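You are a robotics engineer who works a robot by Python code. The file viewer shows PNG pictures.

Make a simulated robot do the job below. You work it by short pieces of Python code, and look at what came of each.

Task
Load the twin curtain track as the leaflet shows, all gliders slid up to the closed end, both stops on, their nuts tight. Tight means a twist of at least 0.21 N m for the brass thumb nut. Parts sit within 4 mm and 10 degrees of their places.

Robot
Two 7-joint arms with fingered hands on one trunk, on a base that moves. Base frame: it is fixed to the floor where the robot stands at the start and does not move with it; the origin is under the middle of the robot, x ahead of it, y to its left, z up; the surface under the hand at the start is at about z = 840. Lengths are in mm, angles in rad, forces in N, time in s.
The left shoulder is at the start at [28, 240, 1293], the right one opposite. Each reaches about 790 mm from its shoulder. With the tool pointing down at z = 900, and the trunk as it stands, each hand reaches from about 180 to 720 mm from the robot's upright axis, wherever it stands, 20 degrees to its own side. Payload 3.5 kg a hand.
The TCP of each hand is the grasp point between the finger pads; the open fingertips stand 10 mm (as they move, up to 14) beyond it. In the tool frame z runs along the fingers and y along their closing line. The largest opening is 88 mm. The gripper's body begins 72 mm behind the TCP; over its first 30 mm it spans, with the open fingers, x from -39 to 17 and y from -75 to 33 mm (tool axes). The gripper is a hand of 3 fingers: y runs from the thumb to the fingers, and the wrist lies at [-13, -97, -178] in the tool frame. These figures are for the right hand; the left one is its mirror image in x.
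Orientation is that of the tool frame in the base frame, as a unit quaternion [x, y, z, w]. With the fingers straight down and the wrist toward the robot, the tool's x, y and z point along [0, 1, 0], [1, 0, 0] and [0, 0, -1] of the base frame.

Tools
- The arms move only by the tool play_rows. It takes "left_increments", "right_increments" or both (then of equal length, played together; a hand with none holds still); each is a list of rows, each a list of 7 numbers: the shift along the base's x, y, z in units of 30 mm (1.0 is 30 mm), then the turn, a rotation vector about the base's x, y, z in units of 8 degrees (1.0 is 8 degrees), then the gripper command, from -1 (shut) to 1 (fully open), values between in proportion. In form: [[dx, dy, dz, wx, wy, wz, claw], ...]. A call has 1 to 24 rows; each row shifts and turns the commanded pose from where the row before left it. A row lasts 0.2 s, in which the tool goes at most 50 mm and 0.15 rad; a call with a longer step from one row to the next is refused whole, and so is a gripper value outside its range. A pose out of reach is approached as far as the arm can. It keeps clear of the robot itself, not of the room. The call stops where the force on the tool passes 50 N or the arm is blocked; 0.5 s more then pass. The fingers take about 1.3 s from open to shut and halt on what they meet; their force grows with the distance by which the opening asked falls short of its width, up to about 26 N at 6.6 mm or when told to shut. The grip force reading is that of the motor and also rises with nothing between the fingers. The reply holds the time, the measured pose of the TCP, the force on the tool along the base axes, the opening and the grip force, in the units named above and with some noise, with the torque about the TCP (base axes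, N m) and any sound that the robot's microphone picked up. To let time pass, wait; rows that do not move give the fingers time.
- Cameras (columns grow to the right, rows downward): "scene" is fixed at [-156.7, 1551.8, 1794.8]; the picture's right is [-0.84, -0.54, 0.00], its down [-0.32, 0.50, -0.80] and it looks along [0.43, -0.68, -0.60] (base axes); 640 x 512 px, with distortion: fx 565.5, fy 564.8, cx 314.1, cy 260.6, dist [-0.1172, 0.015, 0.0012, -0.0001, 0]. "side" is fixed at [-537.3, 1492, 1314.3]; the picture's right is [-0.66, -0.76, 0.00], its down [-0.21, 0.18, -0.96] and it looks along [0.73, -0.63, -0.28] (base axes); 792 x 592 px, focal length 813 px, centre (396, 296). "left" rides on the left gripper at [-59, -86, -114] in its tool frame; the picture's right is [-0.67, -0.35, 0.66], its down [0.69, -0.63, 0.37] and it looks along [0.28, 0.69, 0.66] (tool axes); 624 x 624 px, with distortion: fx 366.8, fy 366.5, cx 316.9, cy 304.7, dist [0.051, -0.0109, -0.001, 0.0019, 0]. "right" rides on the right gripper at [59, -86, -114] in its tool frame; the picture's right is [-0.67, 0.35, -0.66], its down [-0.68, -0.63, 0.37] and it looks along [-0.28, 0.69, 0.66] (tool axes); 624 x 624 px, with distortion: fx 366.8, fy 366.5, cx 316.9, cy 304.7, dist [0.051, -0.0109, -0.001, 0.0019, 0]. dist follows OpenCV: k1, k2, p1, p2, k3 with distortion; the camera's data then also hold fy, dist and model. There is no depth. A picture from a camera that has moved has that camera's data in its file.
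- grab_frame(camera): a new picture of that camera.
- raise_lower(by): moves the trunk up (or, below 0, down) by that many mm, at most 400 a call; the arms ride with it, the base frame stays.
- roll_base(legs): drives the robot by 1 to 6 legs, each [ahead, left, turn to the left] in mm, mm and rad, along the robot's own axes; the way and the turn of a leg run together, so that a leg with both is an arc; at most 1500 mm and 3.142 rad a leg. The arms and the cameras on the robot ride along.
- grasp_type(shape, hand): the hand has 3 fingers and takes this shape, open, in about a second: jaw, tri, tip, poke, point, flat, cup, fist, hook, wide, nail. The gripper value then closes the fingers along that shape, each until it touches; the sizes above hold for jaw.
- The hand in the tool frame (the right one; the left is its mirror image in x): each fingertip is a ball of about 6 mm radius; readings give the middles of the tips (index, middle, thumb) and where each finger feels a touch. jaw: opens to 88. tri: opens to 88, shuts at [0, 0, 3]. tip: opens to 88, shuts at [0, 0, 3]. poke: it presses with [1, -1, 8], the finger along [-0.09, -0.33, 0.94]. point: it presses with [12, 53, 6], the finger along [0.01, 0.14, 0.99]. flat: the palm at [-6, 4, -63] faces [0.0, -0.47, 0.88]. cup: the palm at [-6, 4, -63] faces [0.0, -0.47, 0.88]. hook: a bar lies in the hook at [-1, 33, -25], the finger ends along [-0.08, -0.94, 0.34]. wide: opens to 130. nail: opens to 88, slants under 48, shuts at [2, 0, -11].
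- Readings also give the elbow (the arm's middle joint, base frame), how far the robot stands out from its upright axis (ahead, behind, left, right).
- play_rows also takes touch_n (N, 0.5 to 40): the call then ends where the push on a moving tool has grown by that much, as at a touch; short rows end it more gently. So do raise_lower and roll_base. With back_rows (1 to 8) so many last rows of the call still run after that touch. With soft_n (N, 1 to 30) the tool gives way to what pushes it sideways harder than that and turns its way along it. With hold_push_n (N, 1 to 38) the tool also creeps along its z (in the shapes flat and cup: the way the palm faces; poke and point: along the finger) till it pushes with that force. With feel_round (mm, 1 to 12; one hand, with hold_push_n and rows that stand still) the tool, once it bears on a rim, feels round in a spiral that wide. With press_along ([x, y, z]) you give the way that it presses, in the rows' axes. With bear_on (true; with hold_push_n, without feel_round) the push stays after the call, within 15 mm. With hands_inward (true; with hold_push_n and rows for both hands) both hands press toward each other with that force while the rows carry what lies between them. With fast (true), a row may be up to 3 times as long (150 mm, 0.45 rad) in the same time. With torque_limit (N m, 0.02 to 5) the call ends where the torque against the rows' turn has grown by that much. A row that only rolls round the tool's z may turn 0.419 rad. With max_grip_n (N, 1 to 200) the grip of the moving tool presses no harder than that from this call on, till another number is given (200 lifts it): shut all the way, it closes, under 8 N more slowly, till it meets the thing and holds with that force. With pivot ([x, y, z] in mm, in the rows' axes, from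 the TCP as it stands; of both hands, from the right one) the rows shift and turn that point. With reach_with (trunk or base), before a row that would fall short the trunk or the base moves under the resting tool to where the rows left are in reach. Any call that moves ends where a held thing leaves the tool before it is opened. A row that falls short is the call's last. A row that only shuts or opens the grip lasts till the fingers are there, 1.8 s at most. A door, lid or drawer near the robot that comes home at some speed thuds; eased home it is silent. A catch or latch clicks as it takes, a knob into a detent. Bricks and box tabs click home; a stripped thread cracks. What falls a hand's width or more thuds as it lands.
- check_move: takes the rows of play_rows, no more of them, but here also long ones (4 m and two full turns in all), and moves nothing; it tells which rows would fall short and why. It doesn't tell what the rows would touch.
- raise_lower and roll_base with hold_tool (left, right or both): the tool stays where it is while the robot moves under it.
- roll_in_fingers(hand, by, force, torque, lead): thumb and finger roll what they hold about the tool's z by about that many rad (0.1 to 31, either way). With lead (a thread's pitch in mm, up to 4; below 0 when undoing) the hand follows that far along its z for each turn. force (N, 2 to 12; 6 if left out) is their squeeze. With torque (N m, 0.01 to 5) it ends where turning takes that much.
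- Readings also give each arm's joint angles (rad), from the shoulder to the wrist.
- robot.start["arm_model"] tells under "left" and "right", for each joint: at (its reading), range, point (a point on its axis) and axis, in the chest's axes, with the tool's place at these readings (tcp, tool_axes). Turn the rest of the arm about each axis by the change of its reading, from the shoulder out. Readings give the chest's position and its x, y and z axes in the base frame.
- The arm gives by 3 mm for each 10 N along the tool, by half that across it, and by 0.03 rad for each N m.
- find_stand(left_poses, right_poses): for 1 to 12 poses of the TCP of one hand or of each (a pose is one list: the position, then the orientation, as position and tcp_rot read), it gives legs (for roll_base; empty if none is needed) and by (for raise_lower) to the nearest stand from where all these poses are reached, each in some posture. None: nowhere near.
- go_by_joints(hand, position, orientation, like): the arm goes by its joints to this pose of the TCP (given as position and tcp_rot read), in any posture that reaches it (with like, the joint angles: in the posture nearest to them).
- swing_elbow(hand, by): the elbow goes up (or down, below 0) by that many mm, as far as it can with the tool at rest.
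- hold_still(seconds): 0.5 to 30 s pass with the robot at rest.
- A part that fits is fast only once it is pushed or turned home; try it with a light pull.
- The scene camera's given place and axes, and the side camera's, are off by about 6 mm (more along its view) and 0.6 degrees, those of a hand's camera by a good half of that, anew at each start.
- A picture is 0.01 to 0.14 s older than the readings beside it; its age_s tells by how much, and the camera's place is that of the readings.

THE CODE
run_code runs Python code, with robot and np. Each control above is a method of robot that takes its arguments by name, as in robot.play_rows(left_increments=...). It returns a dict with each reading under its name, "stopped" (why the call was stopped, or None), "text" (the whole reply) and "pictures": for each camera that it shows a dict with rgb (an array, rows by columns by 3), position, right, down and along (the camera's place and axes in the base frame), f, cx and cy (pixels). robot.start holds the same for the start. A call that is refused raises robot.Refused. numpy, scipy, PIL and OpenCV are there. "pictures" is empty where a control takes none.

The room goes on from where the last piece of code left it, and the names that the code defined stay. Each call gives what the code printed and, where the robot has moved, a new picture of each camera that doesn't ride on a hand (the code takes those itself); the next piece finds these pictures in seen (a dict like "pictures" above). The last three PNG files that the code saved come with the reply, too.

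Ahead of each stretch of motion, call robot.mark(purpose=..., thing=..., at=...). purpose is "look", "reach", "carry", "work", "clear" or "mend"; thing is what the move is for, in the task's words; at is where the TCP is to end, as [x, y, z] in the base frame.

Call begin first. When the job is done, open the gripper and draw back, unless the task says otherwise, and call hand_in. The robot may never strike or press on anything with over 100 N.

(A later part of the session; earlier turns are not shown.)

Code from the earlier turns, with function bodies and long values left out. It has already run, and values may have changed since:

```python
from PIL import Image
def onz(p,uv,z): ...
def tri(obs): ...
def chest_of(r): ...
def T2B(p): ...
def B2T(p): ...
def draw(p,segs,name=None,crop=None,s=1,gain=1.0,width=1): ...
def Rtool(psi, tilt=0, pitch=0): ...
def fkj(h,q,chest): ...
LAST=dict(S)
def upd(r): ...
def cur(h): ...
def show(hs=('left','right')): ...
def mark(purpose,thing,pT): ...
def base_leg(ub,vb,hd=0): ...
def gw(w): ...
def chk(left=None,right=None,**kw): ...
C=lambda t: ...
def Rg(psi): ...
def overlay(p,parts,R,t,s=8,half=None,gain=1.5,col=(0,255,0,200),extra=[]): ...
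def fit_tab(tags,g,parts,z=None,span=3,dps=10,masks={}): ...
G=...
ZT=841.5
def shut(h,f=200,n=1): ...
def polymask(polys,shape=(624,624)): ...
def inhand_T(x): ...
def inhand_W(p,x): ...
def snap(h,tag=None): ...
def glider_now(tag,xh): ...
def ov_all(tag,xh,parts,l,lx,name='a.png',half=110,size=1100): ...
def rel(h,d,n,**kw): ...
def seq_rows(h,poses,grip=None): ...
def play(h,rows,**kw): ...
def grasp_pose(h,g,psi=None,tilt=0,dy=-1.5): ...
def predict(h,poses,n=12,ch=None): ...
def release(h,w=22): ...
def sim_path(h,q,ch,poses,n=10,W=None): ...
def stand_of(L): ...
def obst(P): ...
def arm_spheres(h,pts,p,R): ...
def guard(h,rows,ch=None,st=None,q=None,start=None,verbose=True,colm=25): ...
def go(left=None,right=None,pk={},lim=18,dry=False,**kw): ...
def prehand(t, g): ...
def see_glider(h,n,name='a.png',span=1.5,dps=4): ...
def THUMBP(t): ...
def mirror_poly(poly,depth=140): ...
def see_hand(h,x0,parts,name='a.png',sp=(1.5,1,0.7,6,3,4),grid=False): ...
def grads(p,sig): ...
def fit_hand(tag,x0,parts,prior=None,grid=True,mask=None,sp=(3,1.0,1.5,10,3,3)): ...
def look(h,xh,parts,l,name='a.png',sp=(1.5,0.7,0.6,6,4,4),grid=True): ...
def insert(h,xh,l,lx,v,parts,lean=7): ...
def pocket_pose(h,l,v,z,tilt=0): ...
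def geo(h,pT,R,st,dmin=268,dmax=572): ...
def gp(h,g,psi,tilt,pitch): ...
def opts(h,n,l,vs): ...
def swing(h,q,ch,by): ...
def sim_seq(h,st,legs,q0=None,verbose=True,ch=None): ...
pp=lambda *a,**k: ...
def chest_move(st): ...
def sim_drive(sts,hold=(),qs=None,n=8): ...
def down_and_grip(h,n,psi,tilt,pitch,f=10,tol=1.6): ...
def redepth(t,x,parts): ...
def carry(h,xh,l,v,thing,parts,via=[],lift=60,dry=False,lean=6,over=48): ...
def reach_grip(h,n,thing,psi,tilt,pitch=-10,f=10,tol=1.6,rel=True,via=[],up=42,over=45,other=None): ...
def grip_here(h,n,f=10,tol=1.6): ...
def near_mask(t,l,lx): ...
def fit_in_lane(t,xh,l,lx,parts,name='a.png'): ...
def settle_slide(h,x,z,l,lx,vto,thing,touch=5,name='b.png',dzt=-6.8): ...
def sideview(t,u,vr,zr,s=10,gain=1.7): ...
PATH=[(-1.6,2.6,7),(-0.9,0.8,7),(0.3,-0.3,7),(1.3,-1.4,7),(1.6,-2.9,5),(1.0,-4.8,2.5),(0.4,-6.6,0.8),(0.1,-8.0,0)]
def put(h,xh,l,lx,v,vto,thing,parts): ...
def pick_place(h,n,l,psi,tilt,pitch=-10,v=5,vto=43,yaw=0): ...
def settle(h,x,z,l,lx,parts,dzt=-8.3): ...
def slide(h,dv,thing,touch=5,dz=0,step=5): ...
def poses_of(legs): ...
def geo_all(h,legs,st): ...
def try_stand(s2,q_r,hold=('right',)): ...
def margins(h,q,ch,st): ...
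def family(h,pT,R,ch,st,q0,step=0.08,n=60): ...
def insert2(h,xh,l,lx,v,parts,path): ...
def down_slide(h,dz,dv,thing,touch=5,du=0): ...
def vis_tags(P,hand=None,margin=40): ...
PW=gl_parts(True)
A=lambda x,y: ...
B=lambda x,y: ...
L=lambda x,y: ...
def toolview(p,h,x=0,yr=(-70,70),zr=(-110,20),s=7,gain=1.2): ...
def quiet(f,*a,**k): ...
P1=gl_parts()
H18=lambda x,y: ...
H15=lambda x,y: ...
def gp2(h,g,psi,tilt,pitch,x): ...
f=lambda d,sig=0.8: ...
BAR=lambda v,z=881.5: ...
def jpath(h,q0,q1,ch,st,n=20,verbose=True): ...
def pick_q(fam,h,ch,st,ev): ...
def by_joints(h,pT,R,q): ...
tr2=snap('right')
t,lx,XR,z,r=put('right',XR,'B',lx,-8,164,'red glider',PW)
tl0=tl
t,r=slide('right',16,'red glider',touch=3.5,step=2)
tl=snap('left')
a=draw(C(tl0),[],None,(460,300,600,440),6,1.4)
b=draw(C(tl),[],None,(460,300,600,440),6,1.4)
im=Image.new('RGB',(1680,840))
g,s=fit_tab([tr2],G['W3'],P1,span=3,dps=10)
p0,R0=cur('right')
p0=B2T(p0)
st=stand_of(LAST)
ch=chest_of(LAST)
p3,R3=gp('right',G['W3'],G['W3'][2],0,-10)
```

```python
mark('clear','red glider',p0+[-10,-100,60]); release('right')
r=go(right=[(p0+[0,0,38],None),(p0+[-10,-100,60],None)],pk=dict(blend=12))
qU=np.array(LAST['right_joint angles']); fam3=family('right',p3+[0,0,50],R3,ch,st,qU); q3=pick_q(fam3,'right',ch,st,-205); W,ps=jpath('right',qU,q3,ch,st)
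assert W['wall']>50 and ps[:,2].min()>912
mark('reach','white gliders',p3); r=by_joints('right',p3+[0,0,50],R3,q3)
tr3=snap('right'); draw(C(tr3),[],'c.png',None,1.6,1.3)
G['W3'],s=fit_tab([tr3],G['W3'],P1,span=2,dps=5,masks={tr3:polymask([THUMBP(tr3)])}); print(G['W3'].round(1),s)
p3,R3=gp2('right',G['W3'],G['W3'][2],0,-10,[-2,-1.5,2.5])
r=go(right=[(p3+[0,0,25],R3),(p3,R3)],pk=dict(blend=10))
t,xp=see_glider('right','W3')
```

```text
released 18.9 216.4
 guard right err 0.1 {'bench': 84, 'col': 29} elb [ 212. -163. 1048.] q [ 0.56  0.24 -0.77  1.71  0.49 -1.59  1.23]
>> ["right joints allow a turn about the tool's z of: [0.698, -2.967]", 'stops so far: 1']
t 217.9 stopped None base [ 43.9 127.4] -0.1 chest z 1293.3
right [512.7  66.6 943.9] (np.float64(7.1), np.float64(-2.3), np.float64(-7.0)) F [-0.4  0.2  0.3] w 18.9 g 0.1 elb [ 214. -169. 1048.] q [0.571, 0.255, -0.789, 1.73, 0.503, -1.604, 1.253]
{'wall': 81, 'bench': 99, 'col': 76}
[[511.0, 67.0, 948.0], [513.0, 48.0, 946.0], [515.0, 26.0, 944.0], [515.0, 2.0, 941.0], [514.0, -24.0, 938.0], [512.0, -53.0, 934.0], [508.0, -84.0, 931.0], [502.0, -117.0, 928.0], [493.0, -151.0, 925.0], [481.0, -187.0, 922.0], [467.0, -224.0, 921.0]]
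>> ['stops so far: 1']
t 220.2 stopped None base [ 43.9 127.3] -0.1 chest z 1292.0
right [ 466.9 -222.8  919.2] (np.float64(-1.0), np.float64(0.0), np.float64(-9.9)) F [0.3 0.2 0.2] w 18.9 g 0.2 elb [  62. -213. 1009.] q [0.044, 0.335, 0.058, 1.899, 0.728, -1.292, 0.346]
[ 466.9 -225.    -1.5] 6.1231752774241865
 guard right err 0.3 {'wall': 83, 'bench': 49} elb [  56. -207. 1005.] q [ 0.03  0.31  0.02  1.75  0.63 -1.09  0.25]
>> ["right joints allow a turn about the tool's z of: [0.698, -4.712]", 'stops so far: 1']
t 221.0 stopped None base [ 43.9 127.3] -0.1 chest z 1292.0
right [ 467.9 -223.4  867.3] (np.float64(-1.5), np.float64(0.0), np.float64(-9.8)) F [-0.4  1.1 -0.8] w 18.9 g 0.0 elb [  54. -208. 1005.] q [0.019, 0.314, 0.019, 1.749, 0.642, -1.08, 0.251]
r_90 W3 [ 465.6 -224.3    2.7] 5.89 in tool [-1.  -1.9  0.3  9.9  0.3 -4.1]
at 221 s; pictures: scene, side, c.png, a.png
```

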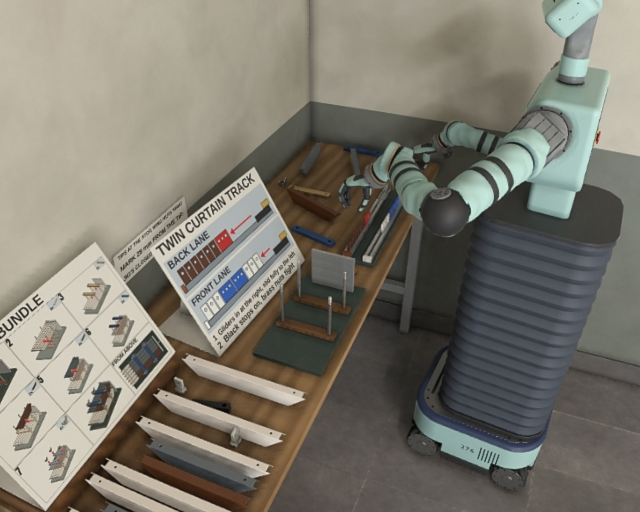

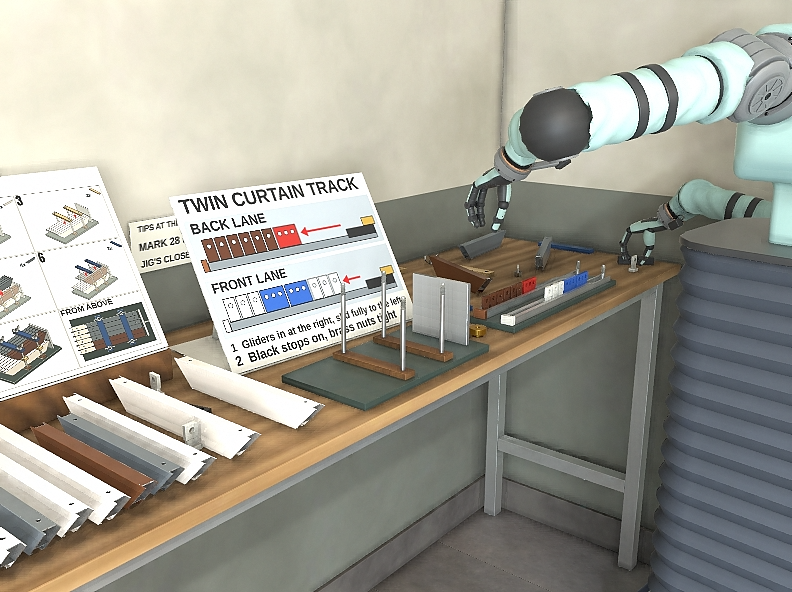

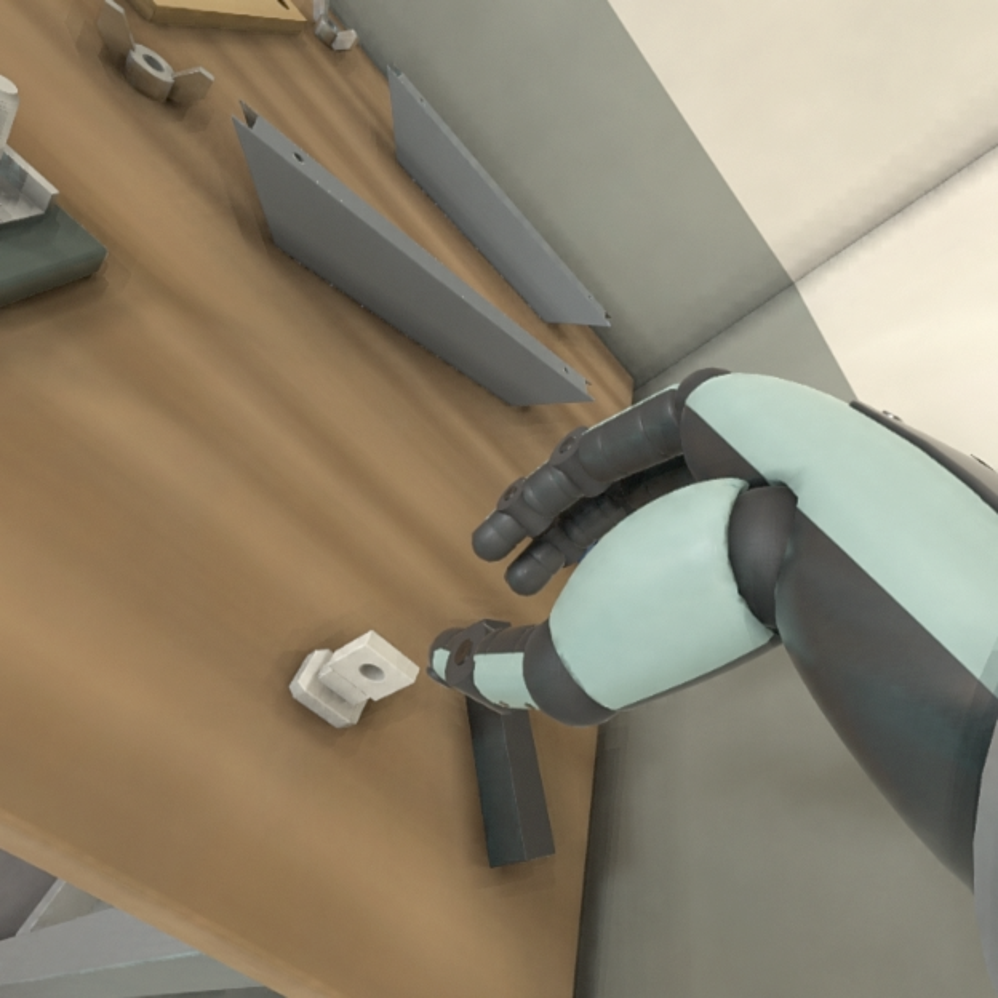

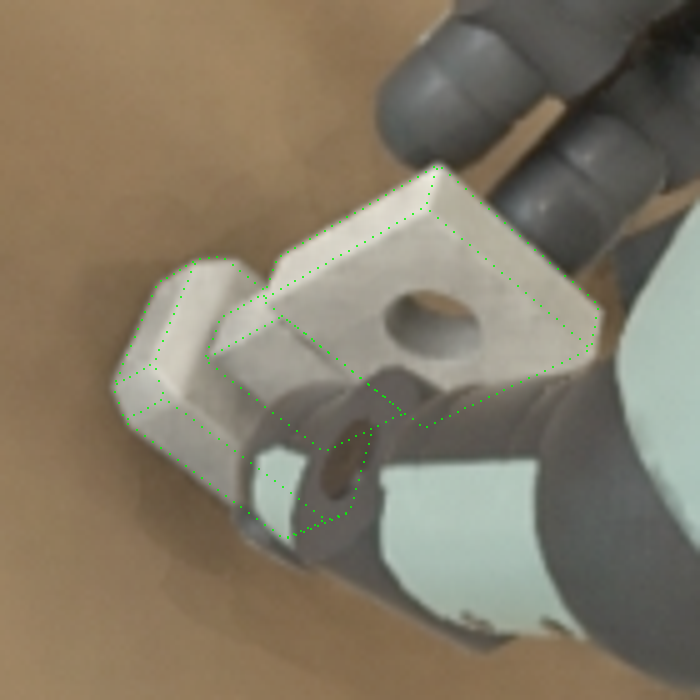

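```python
shut('right',10); x0=xp.copy(); x0[1]=-3.8; x0[3]=9; x0[5]=0
def best_hand(t,x0,parts,prior,sp,leans=(0,5,10,15),yaws=(0,)):
    out=[]
    for a in leans:
        for yw in yaws:
            xx=np.array(x0,float); xx[3]=a; xx[5]+=yw; xx[:3]+=inhand_T(x0)[1]-inhand_T(xx)[1]
            out.append(fit_hand(t,xx,parts,prior=prior,grid=False,sp=sp))
    out.append(fit_hand(t,x0,parts,prior=prior,grid=True,sp=sp))
    out.sort(key=lambda r:-r[1]); print([(x.round(1).tolist(),round(s,2)) for x,s in out[:3]]); return out[0][0]
t=snap('right'); XR,s=fit_hand(t,x0,P1,grid=True,sp=(2,1,0.5,8,4,6)); XR=best_hand(t,XR,P1,x0,(2,1,0.5,8,4,6)); print(glider_now(t,XR),LAST['right_fingertips'])
overlay(C(t),P1,*inhand_W(C(t),XR),800,half=70).save('b.png')
t,XR,lx=carry('right',XR,'F',7,'white gliders',P1,lift=64,over=38)
```

```text
['right_fingertips: [[4.7, 6.7, 3.6], [-8.5, 6.7, 4.3], [0.4, -4.8, 2.5]]', "right joints allow a turn about the tool's z of: [0.698, -4.712]", 'stops so far: 1']
t 222.5 stopped None base [ 43.9 127.3] -0.1 chest z 1291.2
right [ 466.5 -224.3  870.4] (np.float64(-1.5), np.float64(-0.1), np.float64(-9.9)) F [-0.7 -0.8  2.4] w 0.0 g 9.9 elb [  52. -208. 1007.] q [0.021, 0.314, 0.019, 1.751, 0.642, -1.086, 0.255]
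[([-0.3, -2.2, -0.7, 5.8, -0.3, 2.2], np.float64(4.97)), ([-0.4, -2.1, -0.6, 6.0, -0.3, 2.2], np.float64(4.96)), ([-0.4, -2.1, -0.5, 6.0, -0.2, 2.1], np.float64(4.96))]
(array([ 466.61, -224.25,  844.67]), {'psi': -3.6, 'lean': -4.2, 'roll': 0.3}) [[4.7, 6.7, 3.6], [-8.5, 6.7, 4.3], [0.4, -4.8, 2.5]]
 guard right err 0.3 {'wall': 82, 'bench': 66, 'col': 27} elb [ 125. -148. 1005.] q [ 0.25  0.15 -0.51  1.81  0.44 -1.6   0.96]
>> ["right joints allow a turn about the tool's z of: [0.698, -5.061]", 'stops so far: 1']
t 225.2 stopped None base [ 43.9 127.3] -0.1 chest z 1292.2
right [462.9   7.5 895. ] (np.float64(2.6), np.float64(0.4), np.float64(0.4)) F [ 0.2  0.3 -0.2] w 0.0 g 10.4 elb [ 138. -172. 1010.] q [0.283, 0.23, -0.585, 1.822, 0.482, -1.6, 1.056]
r_92 inhand [-0.3 -3.2 -0.3  0.7 -0.3  2.5] 5.72 foot [460.16   8.44 868.96] {'psi': 0.2, 'lean': 0.9, 'roll': -0.2} lane [-1.2   1.96 -0.24 -0.07] 4.3 du 1.21 dz 2.70 tips [[3.7, 6.8, 3.0], [-9.0, 5.7, 3.9], [0.4, -5.9, 1.9]]
at 225 s; pictures: scene, side, b.png, a.png
```

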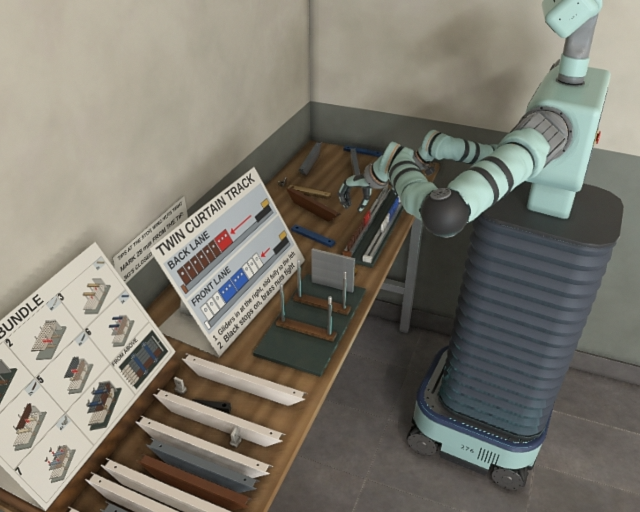

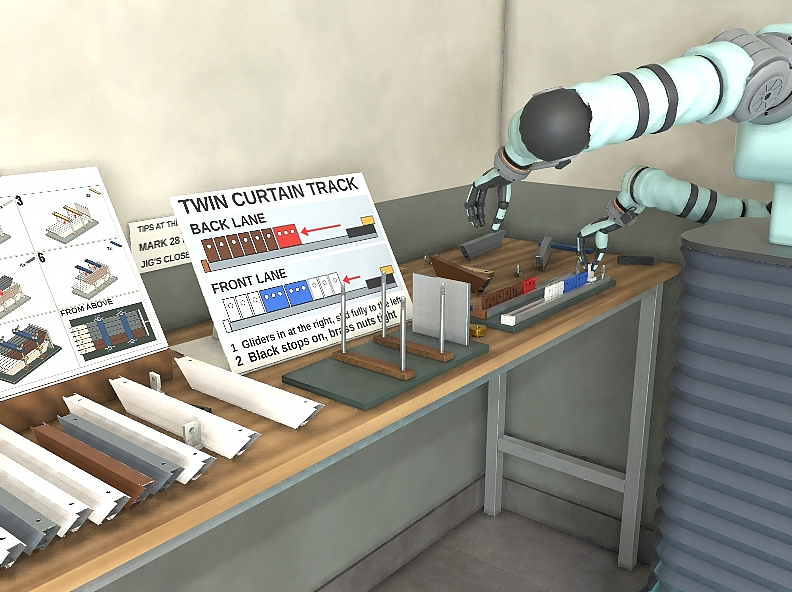

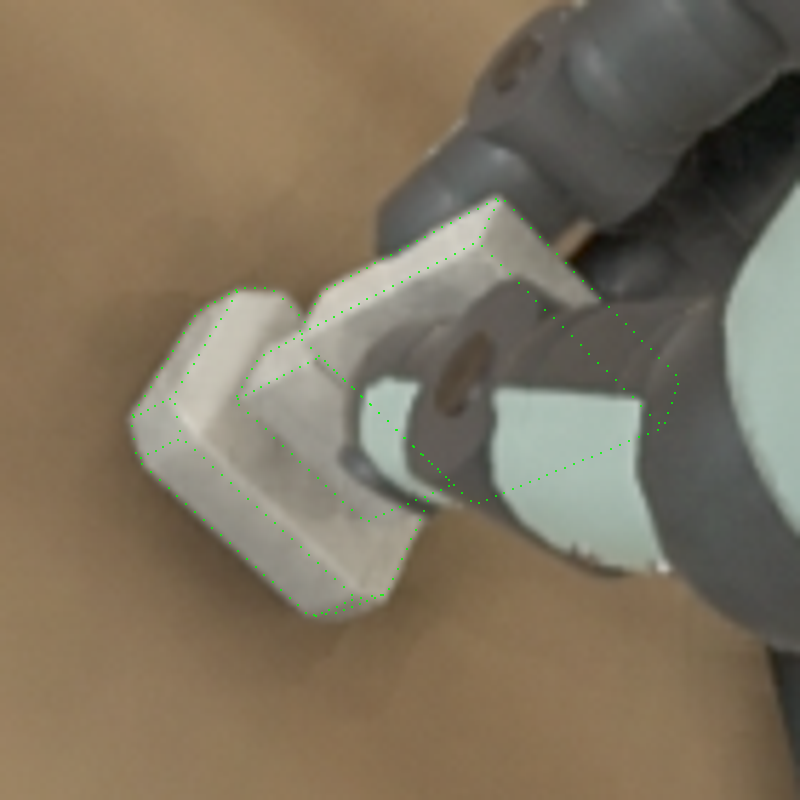

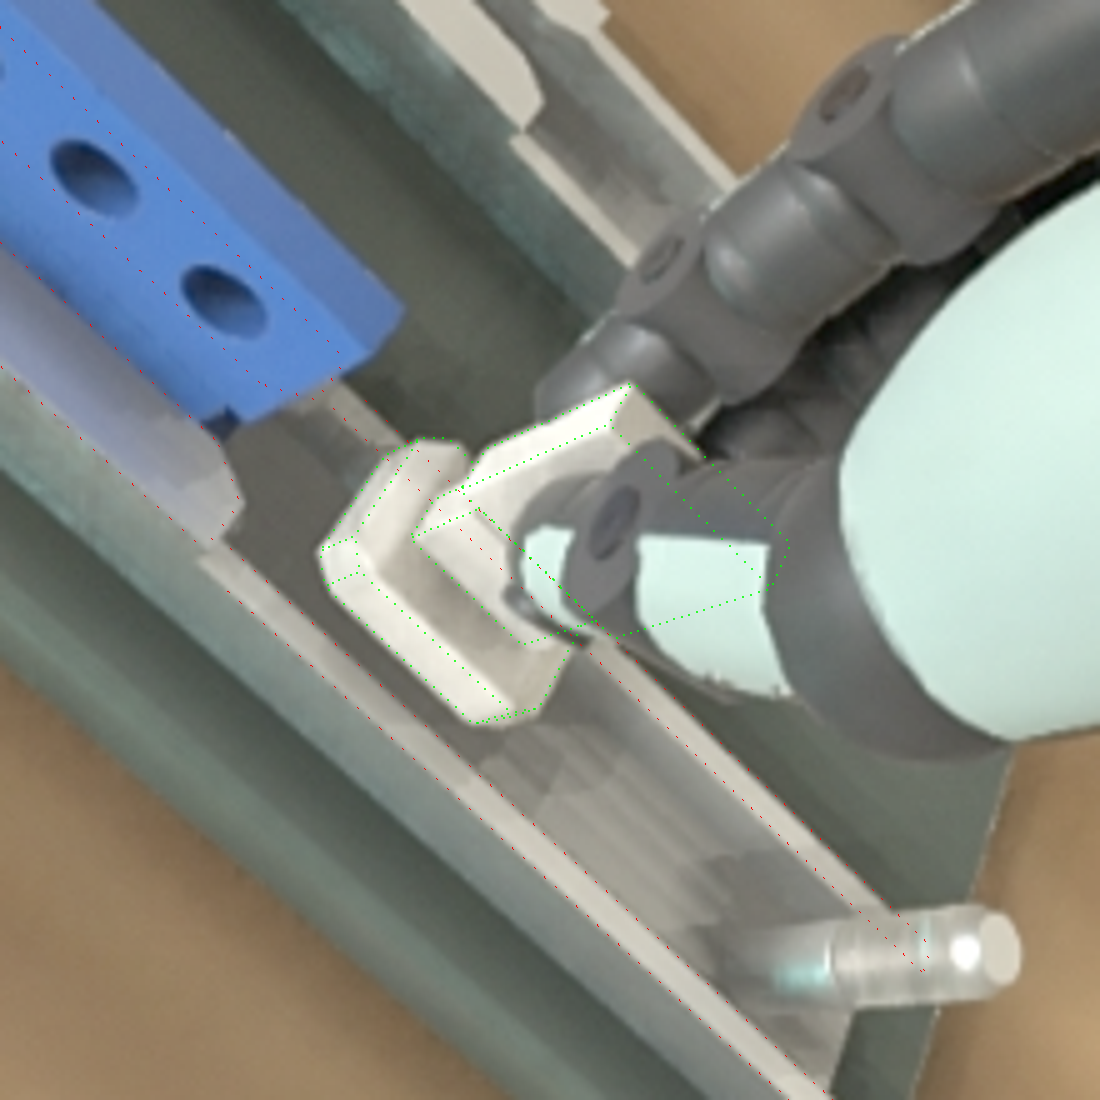

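```python
XR=np.array([-0.9,-2.3,0.9,0.9,-0.3,2.5])
def put2(h,xh,l,lx,v,vto,thing,parts):
    t,lx,r=insert2(h,xh,l,lx,v,parts,PATH)
    x,z=fit_in_lane(t,xh,l,lx,parts,'a.png')
    odd=np.abs(x[:3]-xh[:3]).max()>4.5 or np.abs(x[3:]-xh[3:]).max()>7
    if z[2]>-4.0 or odd: print('NOT DOWN / ODD'); return t,lx,x,z,None
    t,r=settle_slide(h,x,z,l,lx,vto,thing,dzt=-7.4); return t,lx,x,z,r
t,lx,XR,z,r=put2('right',XR,'F',lx,8,42,'white gliders',P1)
```

```text
>> ['stops so far: 1']
t 228.1 stopped None base [ 43.9 127.4] -0.1 chest z 1292.5
right [462.1   7.7 885.3] (np.float64(2.5), np.float64(0.1), np.float64(-0.7)) F [0.1 0.3 0.1] w 0.0 g 9.9 elb [ 134. -183. 1011.] q [0.286, 0.269, -0.634, 1.81, 0.454, -1.548, 1.093]
r_93 foot [459.56   5.88 859.31] {'psi': 0.1, 'lean': 0.2, 'roll': 0.3} lane [-0.8   0.14 -0.07 -0.04] du 0.20 dz -7.12
in lane: du -0.1 v 6.0 dz -7.1 yaw 1.3 lean 0.6 roll 0.2 score 4.90 inhand [-0.6 -2.4  0.9  1.3 -0.2  1. ]
>> ['stops so far: 1']
t 230.2 stopped None base [ 43.9 127.4] -0.1 chest z 1292.0
right [461.   41.1 884.4] (np.float64(2.5), np.float64(0.2), np.float64(-1.3)) F [ 0.5 -0.6  1. ] w 0.0 g 9.8 elb [ 150. -163. 1013.] q [0.323, 0.216, -0.705, 1.772, 0.401, -1.566, 1.173]
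r_94 (array([460.33,  41.51, 858.88]), {'psi': 1.4, 'lean': -0.2, 'roll': -0.0})
at 230 s; pictures: scene, side, a.png, b.png
```

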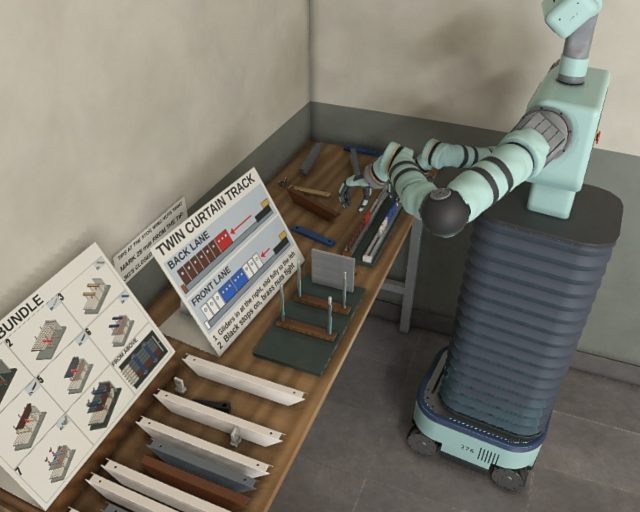

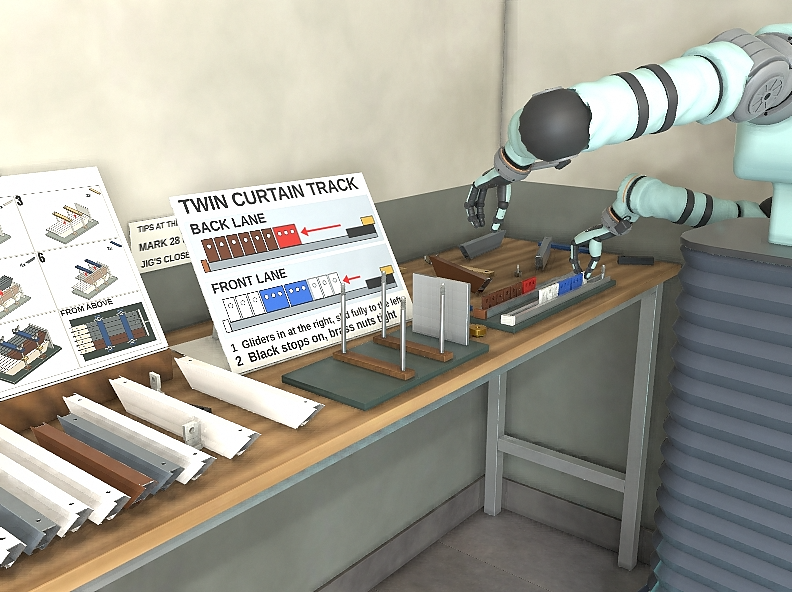

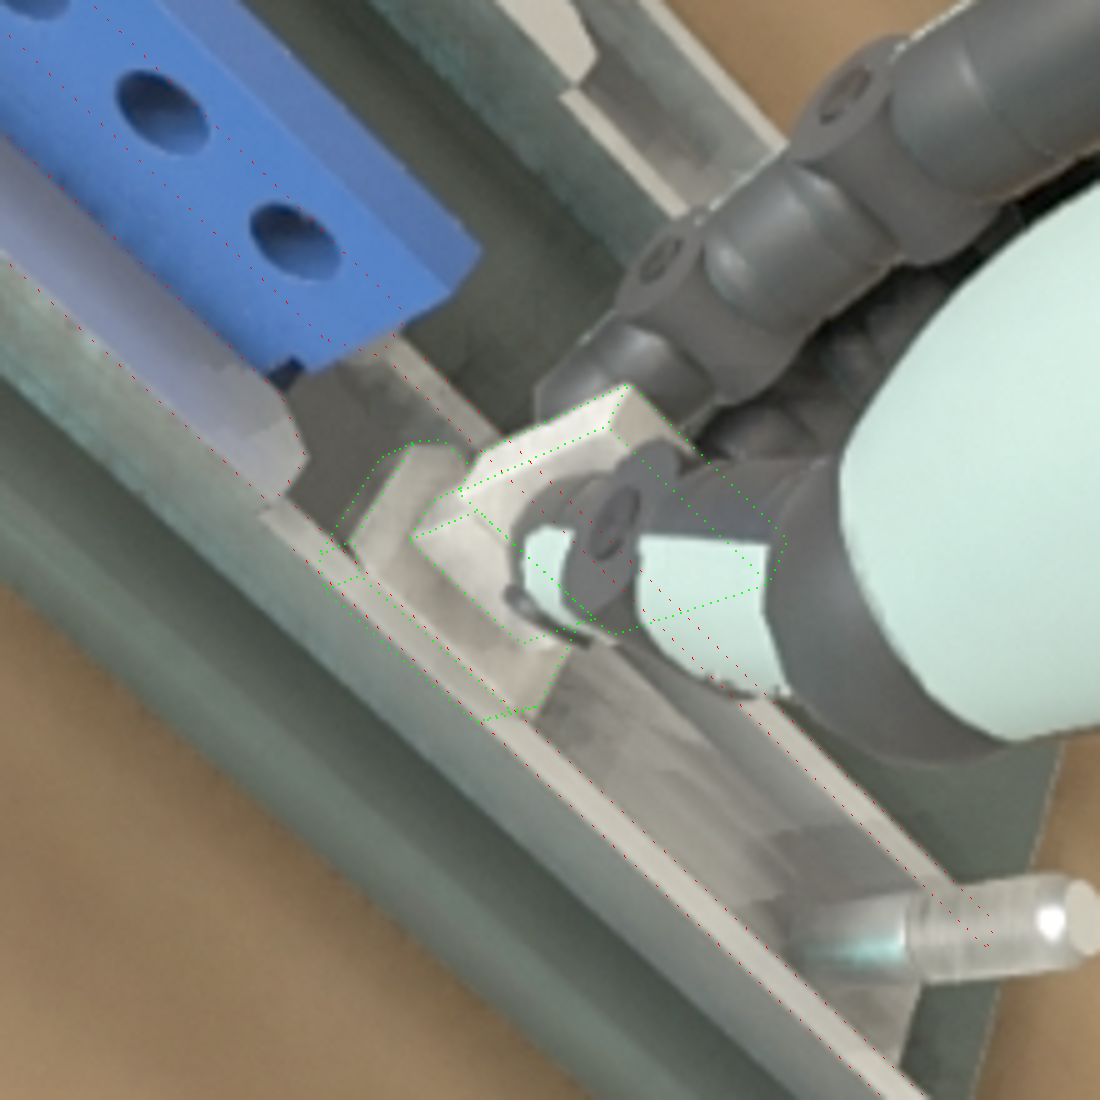

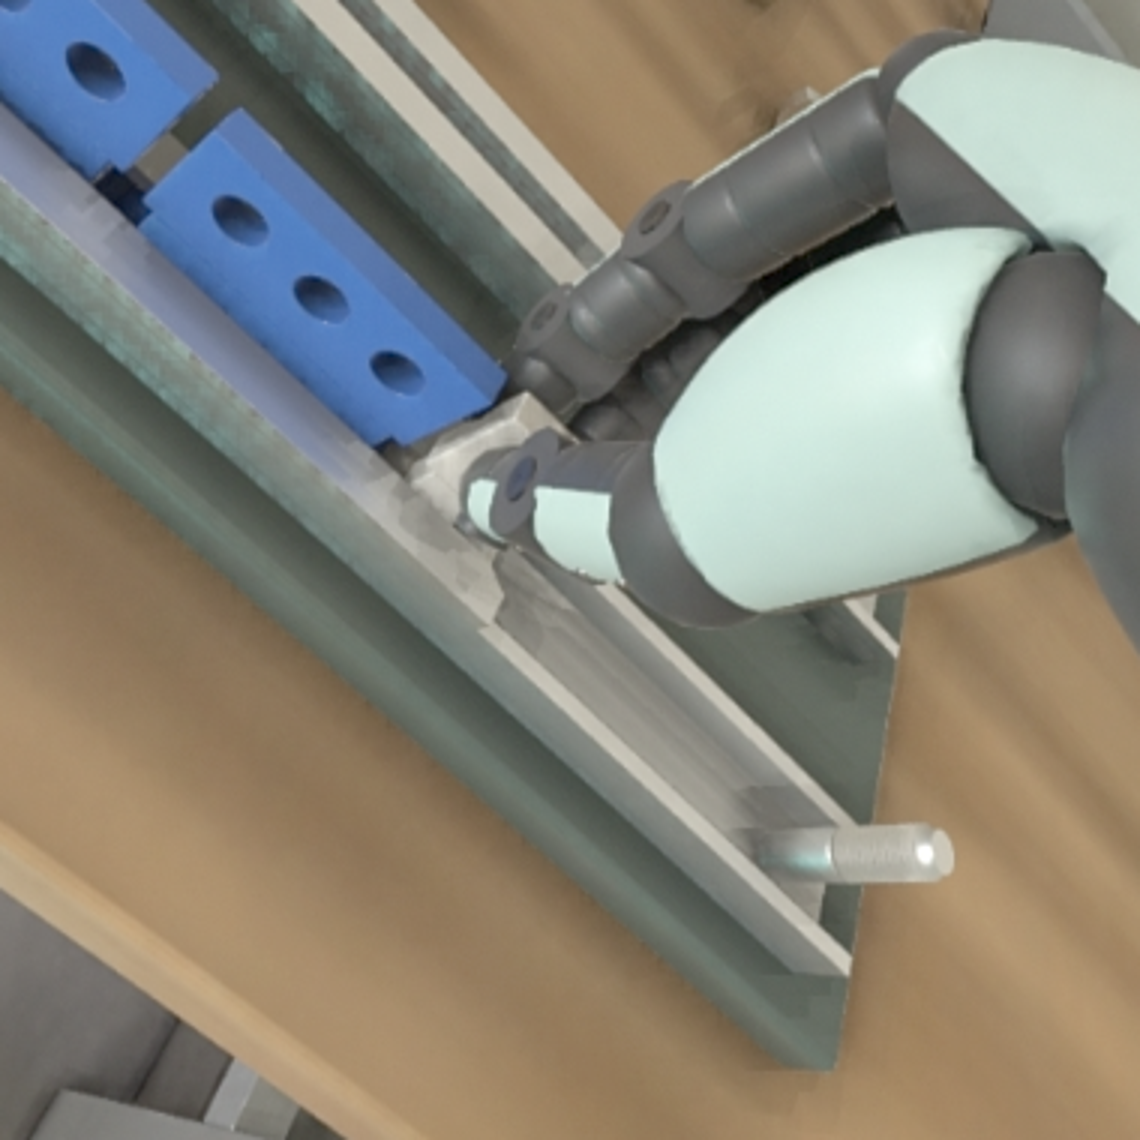

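```python
G['W5']=np.array([693,930,-91.]); G['W6']=np.array([516.2,1002.5,-0.3])
p0,R0=cur('right'); p0=B2T(p0); st=stand_of(LAST); ch=chest_of(LAST)
Rtr=Rtool(-5,-5,-10); liftR=[(p0+[0,0,35],R0),(np.array([500,30,1030.]),Rtr)]
E,W,qR=sim_seq('right',st,[('lift',liftR)],ch=ch)
for s2 in [(150,880,0,0),(170,860,-0.1,0),(150,920,-0.1,0),(150,880,-0.2,0),(130,900,-0.25,0),(120,880,-0.1,-60),(170,920,0,0)]:
    qs=quiet(sim_drive,[s2],qs={'left':np.array(LAST['left_joint angles']),'right':qR},n=2); c2=chest_move(s2)
    p,R=gp('left',G['W5'],-91,12,-10)
    E,W,q=sim_seq('left',s2,[('W5',[(p+[-20,30,100],R),(p+[0,0,45],R),(p,R)]),('out',[(p+[0,0,70],R),(np.array([560,1200,1045.]),Rtool(-15,12,-10))])],q0=qs['left'],ch=c2,verbose=False)
    p,R=gp('right',G['W6'],4,-9,-10)
    E2,W2,q2=sim_seq('right',s2,[('W6',[(p+[-10,-60,120],R),(p+[0,0,45],R),(p,R)]),('out',[(p+[0,0,70],R),(np.array([560,860,1045.]),Rtool(0,-9,-10))])],q0=qs['right'],ch=c2,verbose=False)
    print(s2,round(E,1),W,q.round(1),round(E2,1),W2,B2T(fkj('left',qs['left'],c2)[0]).round(),B2T(fkj('right',qs['right'],c2)[0]).round())
```

```text
lift err 0.0 {'col': 27} [ 193. -117. 1032.] [ 0.48  0.06 -0.54  1.94  0.42 -2.03  1.24]
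(150, 880, 0, 0) 0.1 {'leaf': 91, 'leaf2': 33, 'bench': 36} [ 0.5  1.5 -0.8  2.3  0.8 -1.   1.3] 0.2 {'jig': 50, 'bench': 40, 'col': 25} [ 577. 1158. 1035.] [ 613.  829. 1028.]
(170, 860, -0.1, 0) 0.3 {'leaf': 91, 'leaf2': 33, 'bench': 36} [ 0.1  1.8 -0.6  2.4  0.5 -0.8  1.5] 0.2 {'jig': 52, 'bench': 40, 'col': 15} [ 623. 1094. 1035.] [ 626.  763. 1028.]
(150, 920, -0.1, 0) 0.1 {'leaf': 91, 'leaf2': 33, 'bench': 36} [ 0.4  1.6 -0.7  2.4  0.7 -1.2  1.5] 0.2 {'jig': 67, 'bench': 40, 'col': 25} [ 603. 1154. 1035.] [ 606.  823. 1028.]
(150, 880, -0.2, 0) 0.0 {'leaf': 91, 'leaf2': 33, 'bench': 36} [-0.1  1.9 -0.5  2.4  0.4 -0.9  1.7] 0.2 {'jig': 82, 'bench': 40, 'col': 19} [ 624. 1068. 1035.] [ 594.  738. 1028.]
(130, 900, -0.25, 0) 0.1 {'leaf': 91, 'leaf2': 33, 'bench': 36} [-0.   1.9 -0.5  2.4  0.5 -0.9  1.7] 0.2 {'bench': 40, 'col': 25} [ 612. 1064. 1035.] [ 566.  736. 1028.]
(120, 880, -0.1, -60) 0.0 {'leaf': 91, 'leaf2': 33, 'bench': 36} [ 0.6  1.8 -0.8  2.3  0.9 -0.9  1.3] 0.3 {'jig': 51, 'bench': 40, 'col': 25} [ 573. 1114.  975.] [576. 783. 968.]
(170, 920, 0, 0) 0.1 {'leaf': 91, 'leaf2': 33, 'bench': 36} [ 0.5  1.4 -0.8  2.4  0.8 -1.2  1.4] 0.2 {'jig': 36, 'bench': 40, 'col': 15} [ 597. 1198. 1035.] [ 633.  869. 1028.]
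at 230 s; pictures: none, as the robot has not moved
```

```python
mark('clear','white gliders',[500,30,1030]); release('right')
r=go(right=[(p0+[0,0,35],None),(np.array([500,30,1030.]),Rtr)],pk=dict(blend=14))
tr4=snap('right'); tl4=snap('left')
s2=(135,900,-0.18,0); qs=sim_drive([s2])
mark('reach','white gliders',B2T(fkj('left',qs['left'],chest_move(s2))[0]))
r=upd(robot.roll_base(legs=[base_leg(*s2[:3])])); show()
tl=snap('left'); tr=snap('right'); print(tl,tr)
im=Image.new('RGB',(1872,936)); im.paste(draw(C(tl),[],None,None,1.5,1.3),(0,0)); im.paste(draw(C(tr),[],None,None,1.5,1.3),(936,0)); im.save('a.png')
```

```text
released 20.3 231.7
 guard right err 0.1 {'bench': 88, 'col': 27} elb [ 193. -117. 1032.] q [ 0.48  0.06 -0.54  1.94  0.42 -2.03  1.24]
>> ["right joints allow a turn about the tool's z of: [0.698, -5.411]", 'stops so far: 1']
t 233.4 stopped None base [ 43.9 127.4] -0.1 chest z 1291.6
right [ 499.7   30.8 1032.5] (np.float64(-4.2), np.float64(-4.8), np.float64(-9.9)) F [-0.3  0.1  0.2] w 20.4 g 0.1 elb [ 223. -161. 1053.] q [0.59, 0.223, -0.677, 1.967, 0.618, -2.114, 1.501]
 drive left err 0.0 {'jig': 68} tcp [ 604. 1097. 1035.] -14.9 elb [ 356. 1387. 1235.] [ 0.55  1.33 -0.76  2.24  0.99 -1.25  1.44]
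 drive right err 0.0 {'jig': 62, 'col': 75} tcp [ 577.  769. 1033.] -8.8 elb [ 288.  600. 1052.] [ 0.59  0.22 -0.68  1.97  0.62 -2.11  1.5 ]
t 237.7 stopped None base [133.8 898.7] -0.182 chest z 1291.6
left [ 607.9 1091.9 1034.5] (np.float64(-14.8), np.float64(0.2), np.float64(-5.4)) F [-0.6 -0.6 -0.1] w 21.0 g 0.0 elb [ 357. 1380. 1237.] q [0.555, 1.33, -0.759, 2.238, 0.986, -1.257, 1.438]
right [ 581.7  763.1 1029.8] (np.float64(-8.8), np.float64(-5.0), np.float64(-10.0)) F [ 0.3 -0.1  0. ] w 20.4 g 0.1 elb [ 287.  594. 1053.] q [0.59, 0.225, -0.677, 1.963, 0.616, -2.11, 1.499]
l_97 r_98
at 238 s; pictures: scene, side, a.png
```

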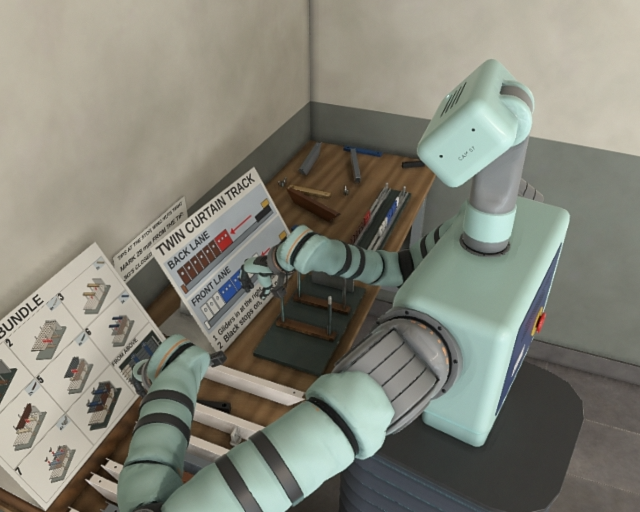

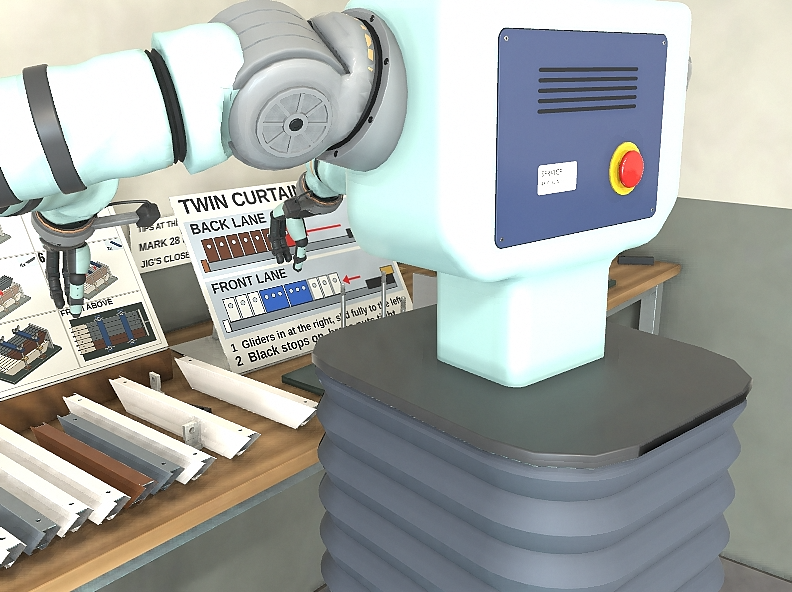

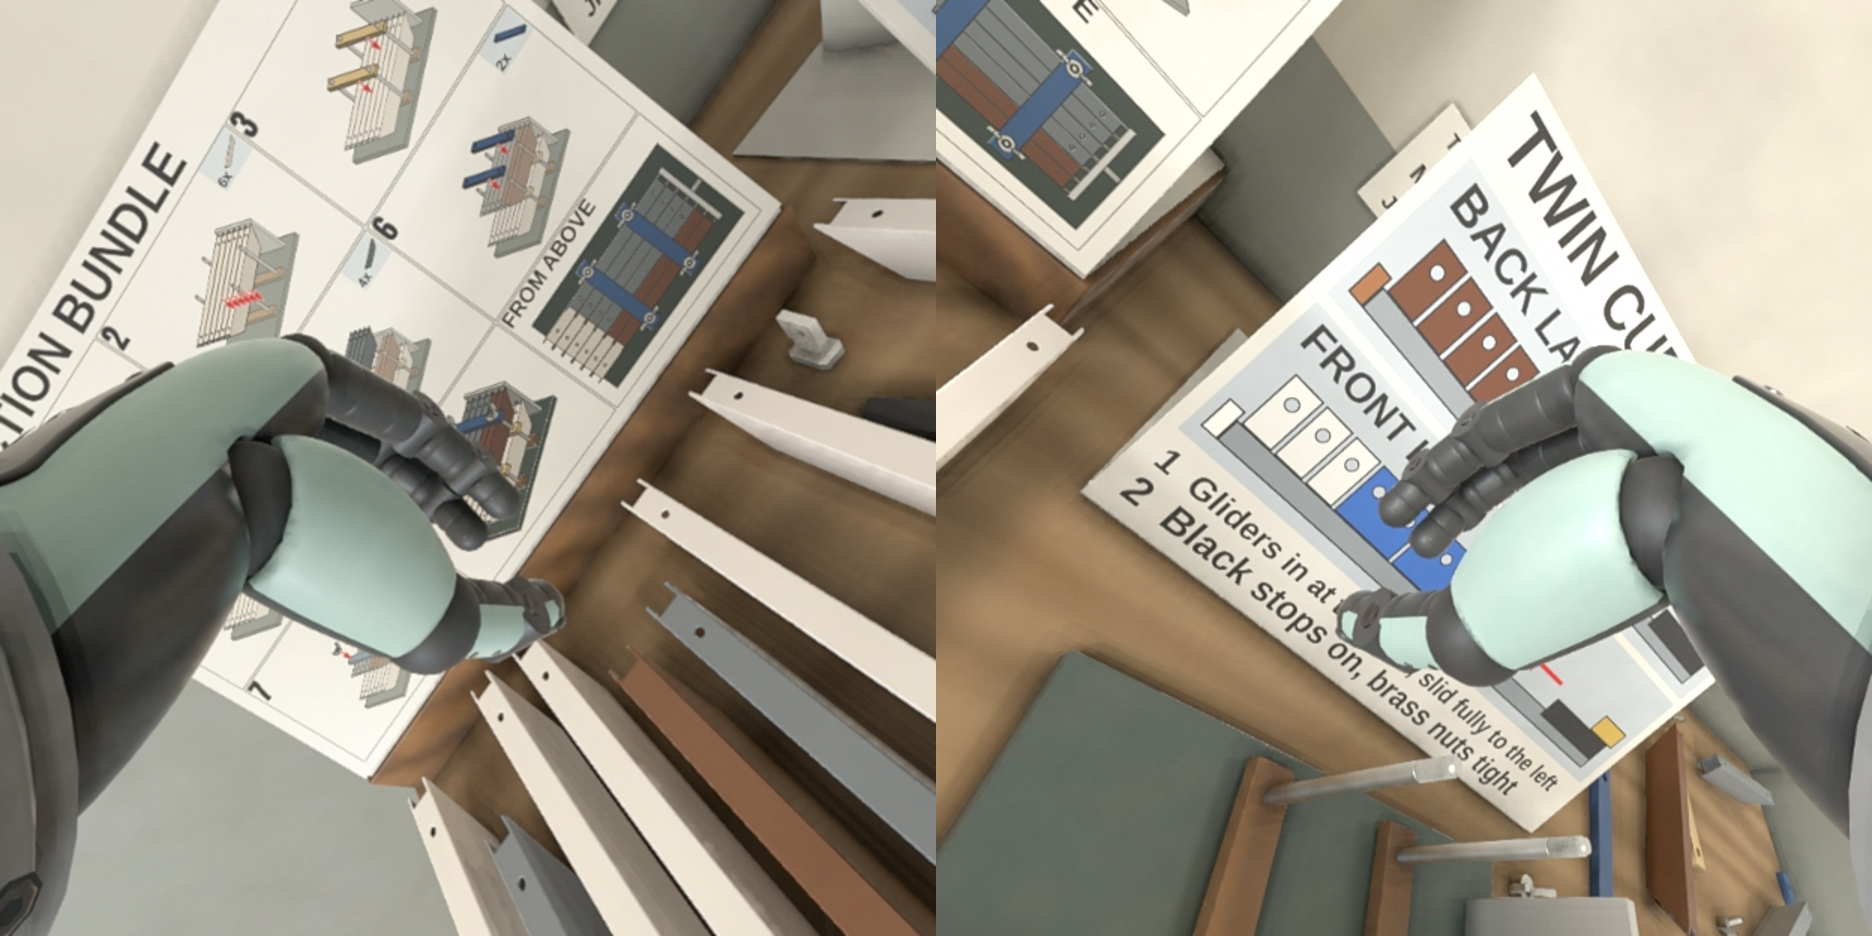

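```python
X,e=tri([(C(tl),H15(781,205)),(C(tr),H15(149,278))]); print('leaflet2 corner',B2T(X).round(1),e)
X,e=tri([(C(tl),H15(637,113)),(C(tr),H15(264,117))]); print('leaflet2 grid',B2T(X).round(1),e)
print('foot bottom',B2T(onz(C(tl),H15(812,258),ZT)).round(1))
g,s=fit_tab([tl],G['W5'],P1,span=3,dps=8); print(g.round(1),s); G['W5']=g
overlay(C(tl),P1,Rg(g[2]),T2B([g[0],g[1],ZT]),600).save('a.png')
p,R=gp2('left',g,g[2],12,-10,[2,-1.5,2.5])
wl=[(p+[-25,35,105],R),(p+[0,0,45],R)]
go(left=wl+[(p,R)],pk=dict(blend=16),dry=True); chk(left=wl+[(p,R)])
```

```text
leaflet2 corner [733.5 877.3 893.8] [1.5, 1.5]
leaflet2 grid [779.6 887.9 977.4] [1.4, 1.4]
foot bottom [737.6 873.2 841.5]
[694.7 930.8 -90.3] 4.964587440257976
 guard left err 0.3 {'leaf2': 32, 'bench': 36} elb [ 446. 1201. 1130.] q [ 0.82  0.59 -0.98  1.    2.11 -0.86 -1.26]
 rows 16
check 16 every row is in reach
left fingertips at the last pose, as now bent (base frame): [[520.0, 1018.0, 868.0], [534.0, 1020.0, 871.0], [521.0, 1052.0, 863.0]]
at 238 s; pictures: scene, side, a.png
```

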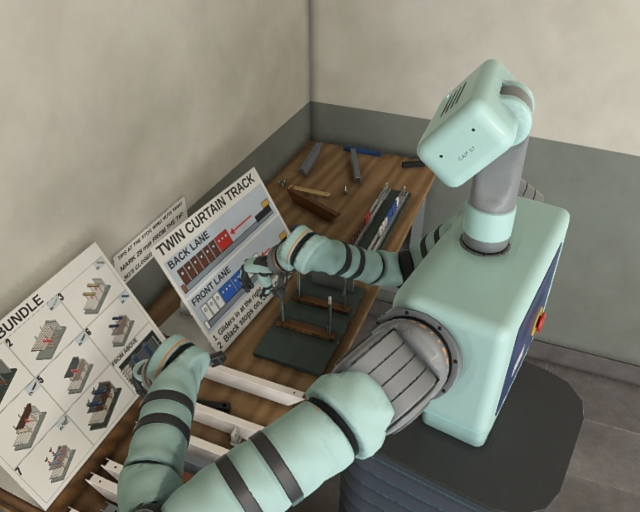

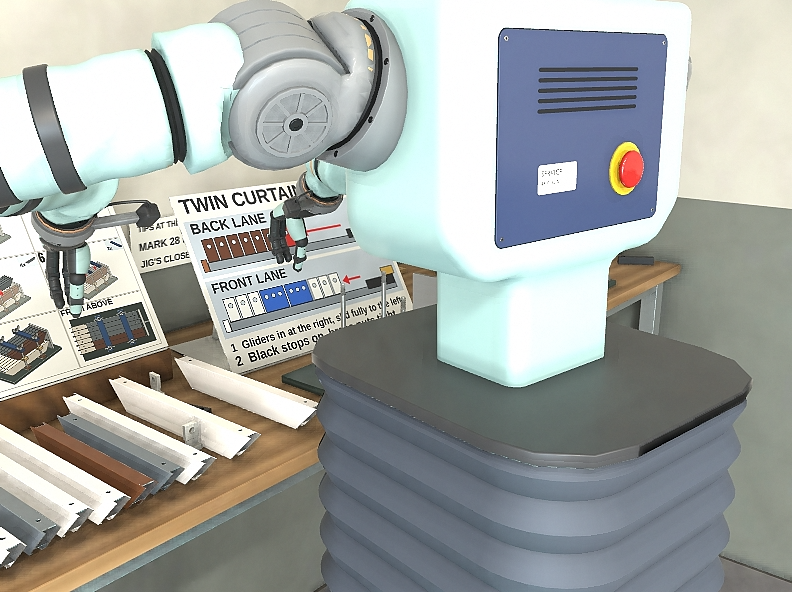

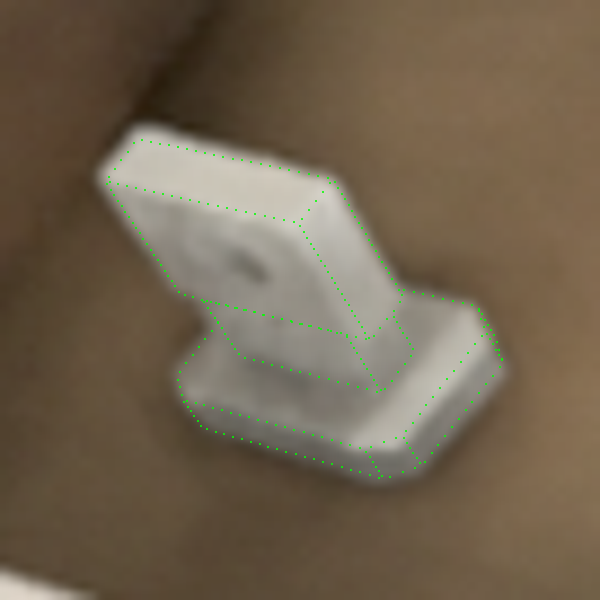

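```python
p,R=gp2('left',g,g[2]-1,10,-6,[2,-1.5,2.5])
mark('reach','white gliders',p); r=go(left=[(p+[-25,35,105],R,gw(19)),(p+[0,0,36],R)],pk=dict(blend=16))
t=snap('left'); tl5=t; g,s=fit_tab([t],G['W5'],P1,span=2,dps=5,masks={t:polymask([THUMBP(t)])}); print(g.round(1),s); G['W5']=g
draw(C(t),[],'c.png',None,1.6,1.3)
p,R=gp2('left',g,g[2]-1,10,-6,[2,-1.5,2.5]); p0,R0=cur('left'); p0=B2T(p0)
if s>4 and np.linalg.norm((p-p0)[:2])<6:
    r=play('left',seq_rows('left',[(p+[0,0,z],R) for z in (25,20,15,10,5,0)]),touch_n=2.5)
    t,xp=see_glider('left','W5')
```

```text
guard left err 0.3 {'leaf2': 48, 'bench': 81} elb [ 458. 1210. 1153.] q [ 0.88  0.66 -1.01  1.12  2.02 -0.93 -1.02]
>> ["left joints allow a turn about the tool's z of: [0.873, -0.349]", 'stops so far: 1']
t 241.8 stopped None base [133.8 898.4] -0.182 chest z 1292.6
left [693.  930.  905.3] (np.float64(-92.5), np.float64(9.9), np.float64(-5.9)) F [ 0.3  0.1 -1. ] w 19.8 g 0.1 elb [ 456. 1215. 1154.] q [0.874, 0.66, -0.997, 1.133, 2.004, -0.932, -1.002]
[693.8 929.4 -90.5] 5.3365566118221475
>> ['stops so far: 1']
t 243.6 stopped None base [133.8 898.4] -0.182 chest z 1292.5
left [692.5 929.1 868.1] (np.float64(-92.5), np.float64(9.9), np.float64(-5.9)) F [-0.3 -0.1 -1. ] w 19.8 g 0.0 elb [ 451. 1193. 1134.] q [0.84, 0.574, -0.969, 0.998, 2.012, -0.925, -1.124]
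l_100 W5 [695.2 929.1 -91. ] 4.9 in tool [ 1.4 -0.8  2.9  6.1 -9.8 -0.9]
at 244 s; pictures: scene, side, c.png, a.png
```

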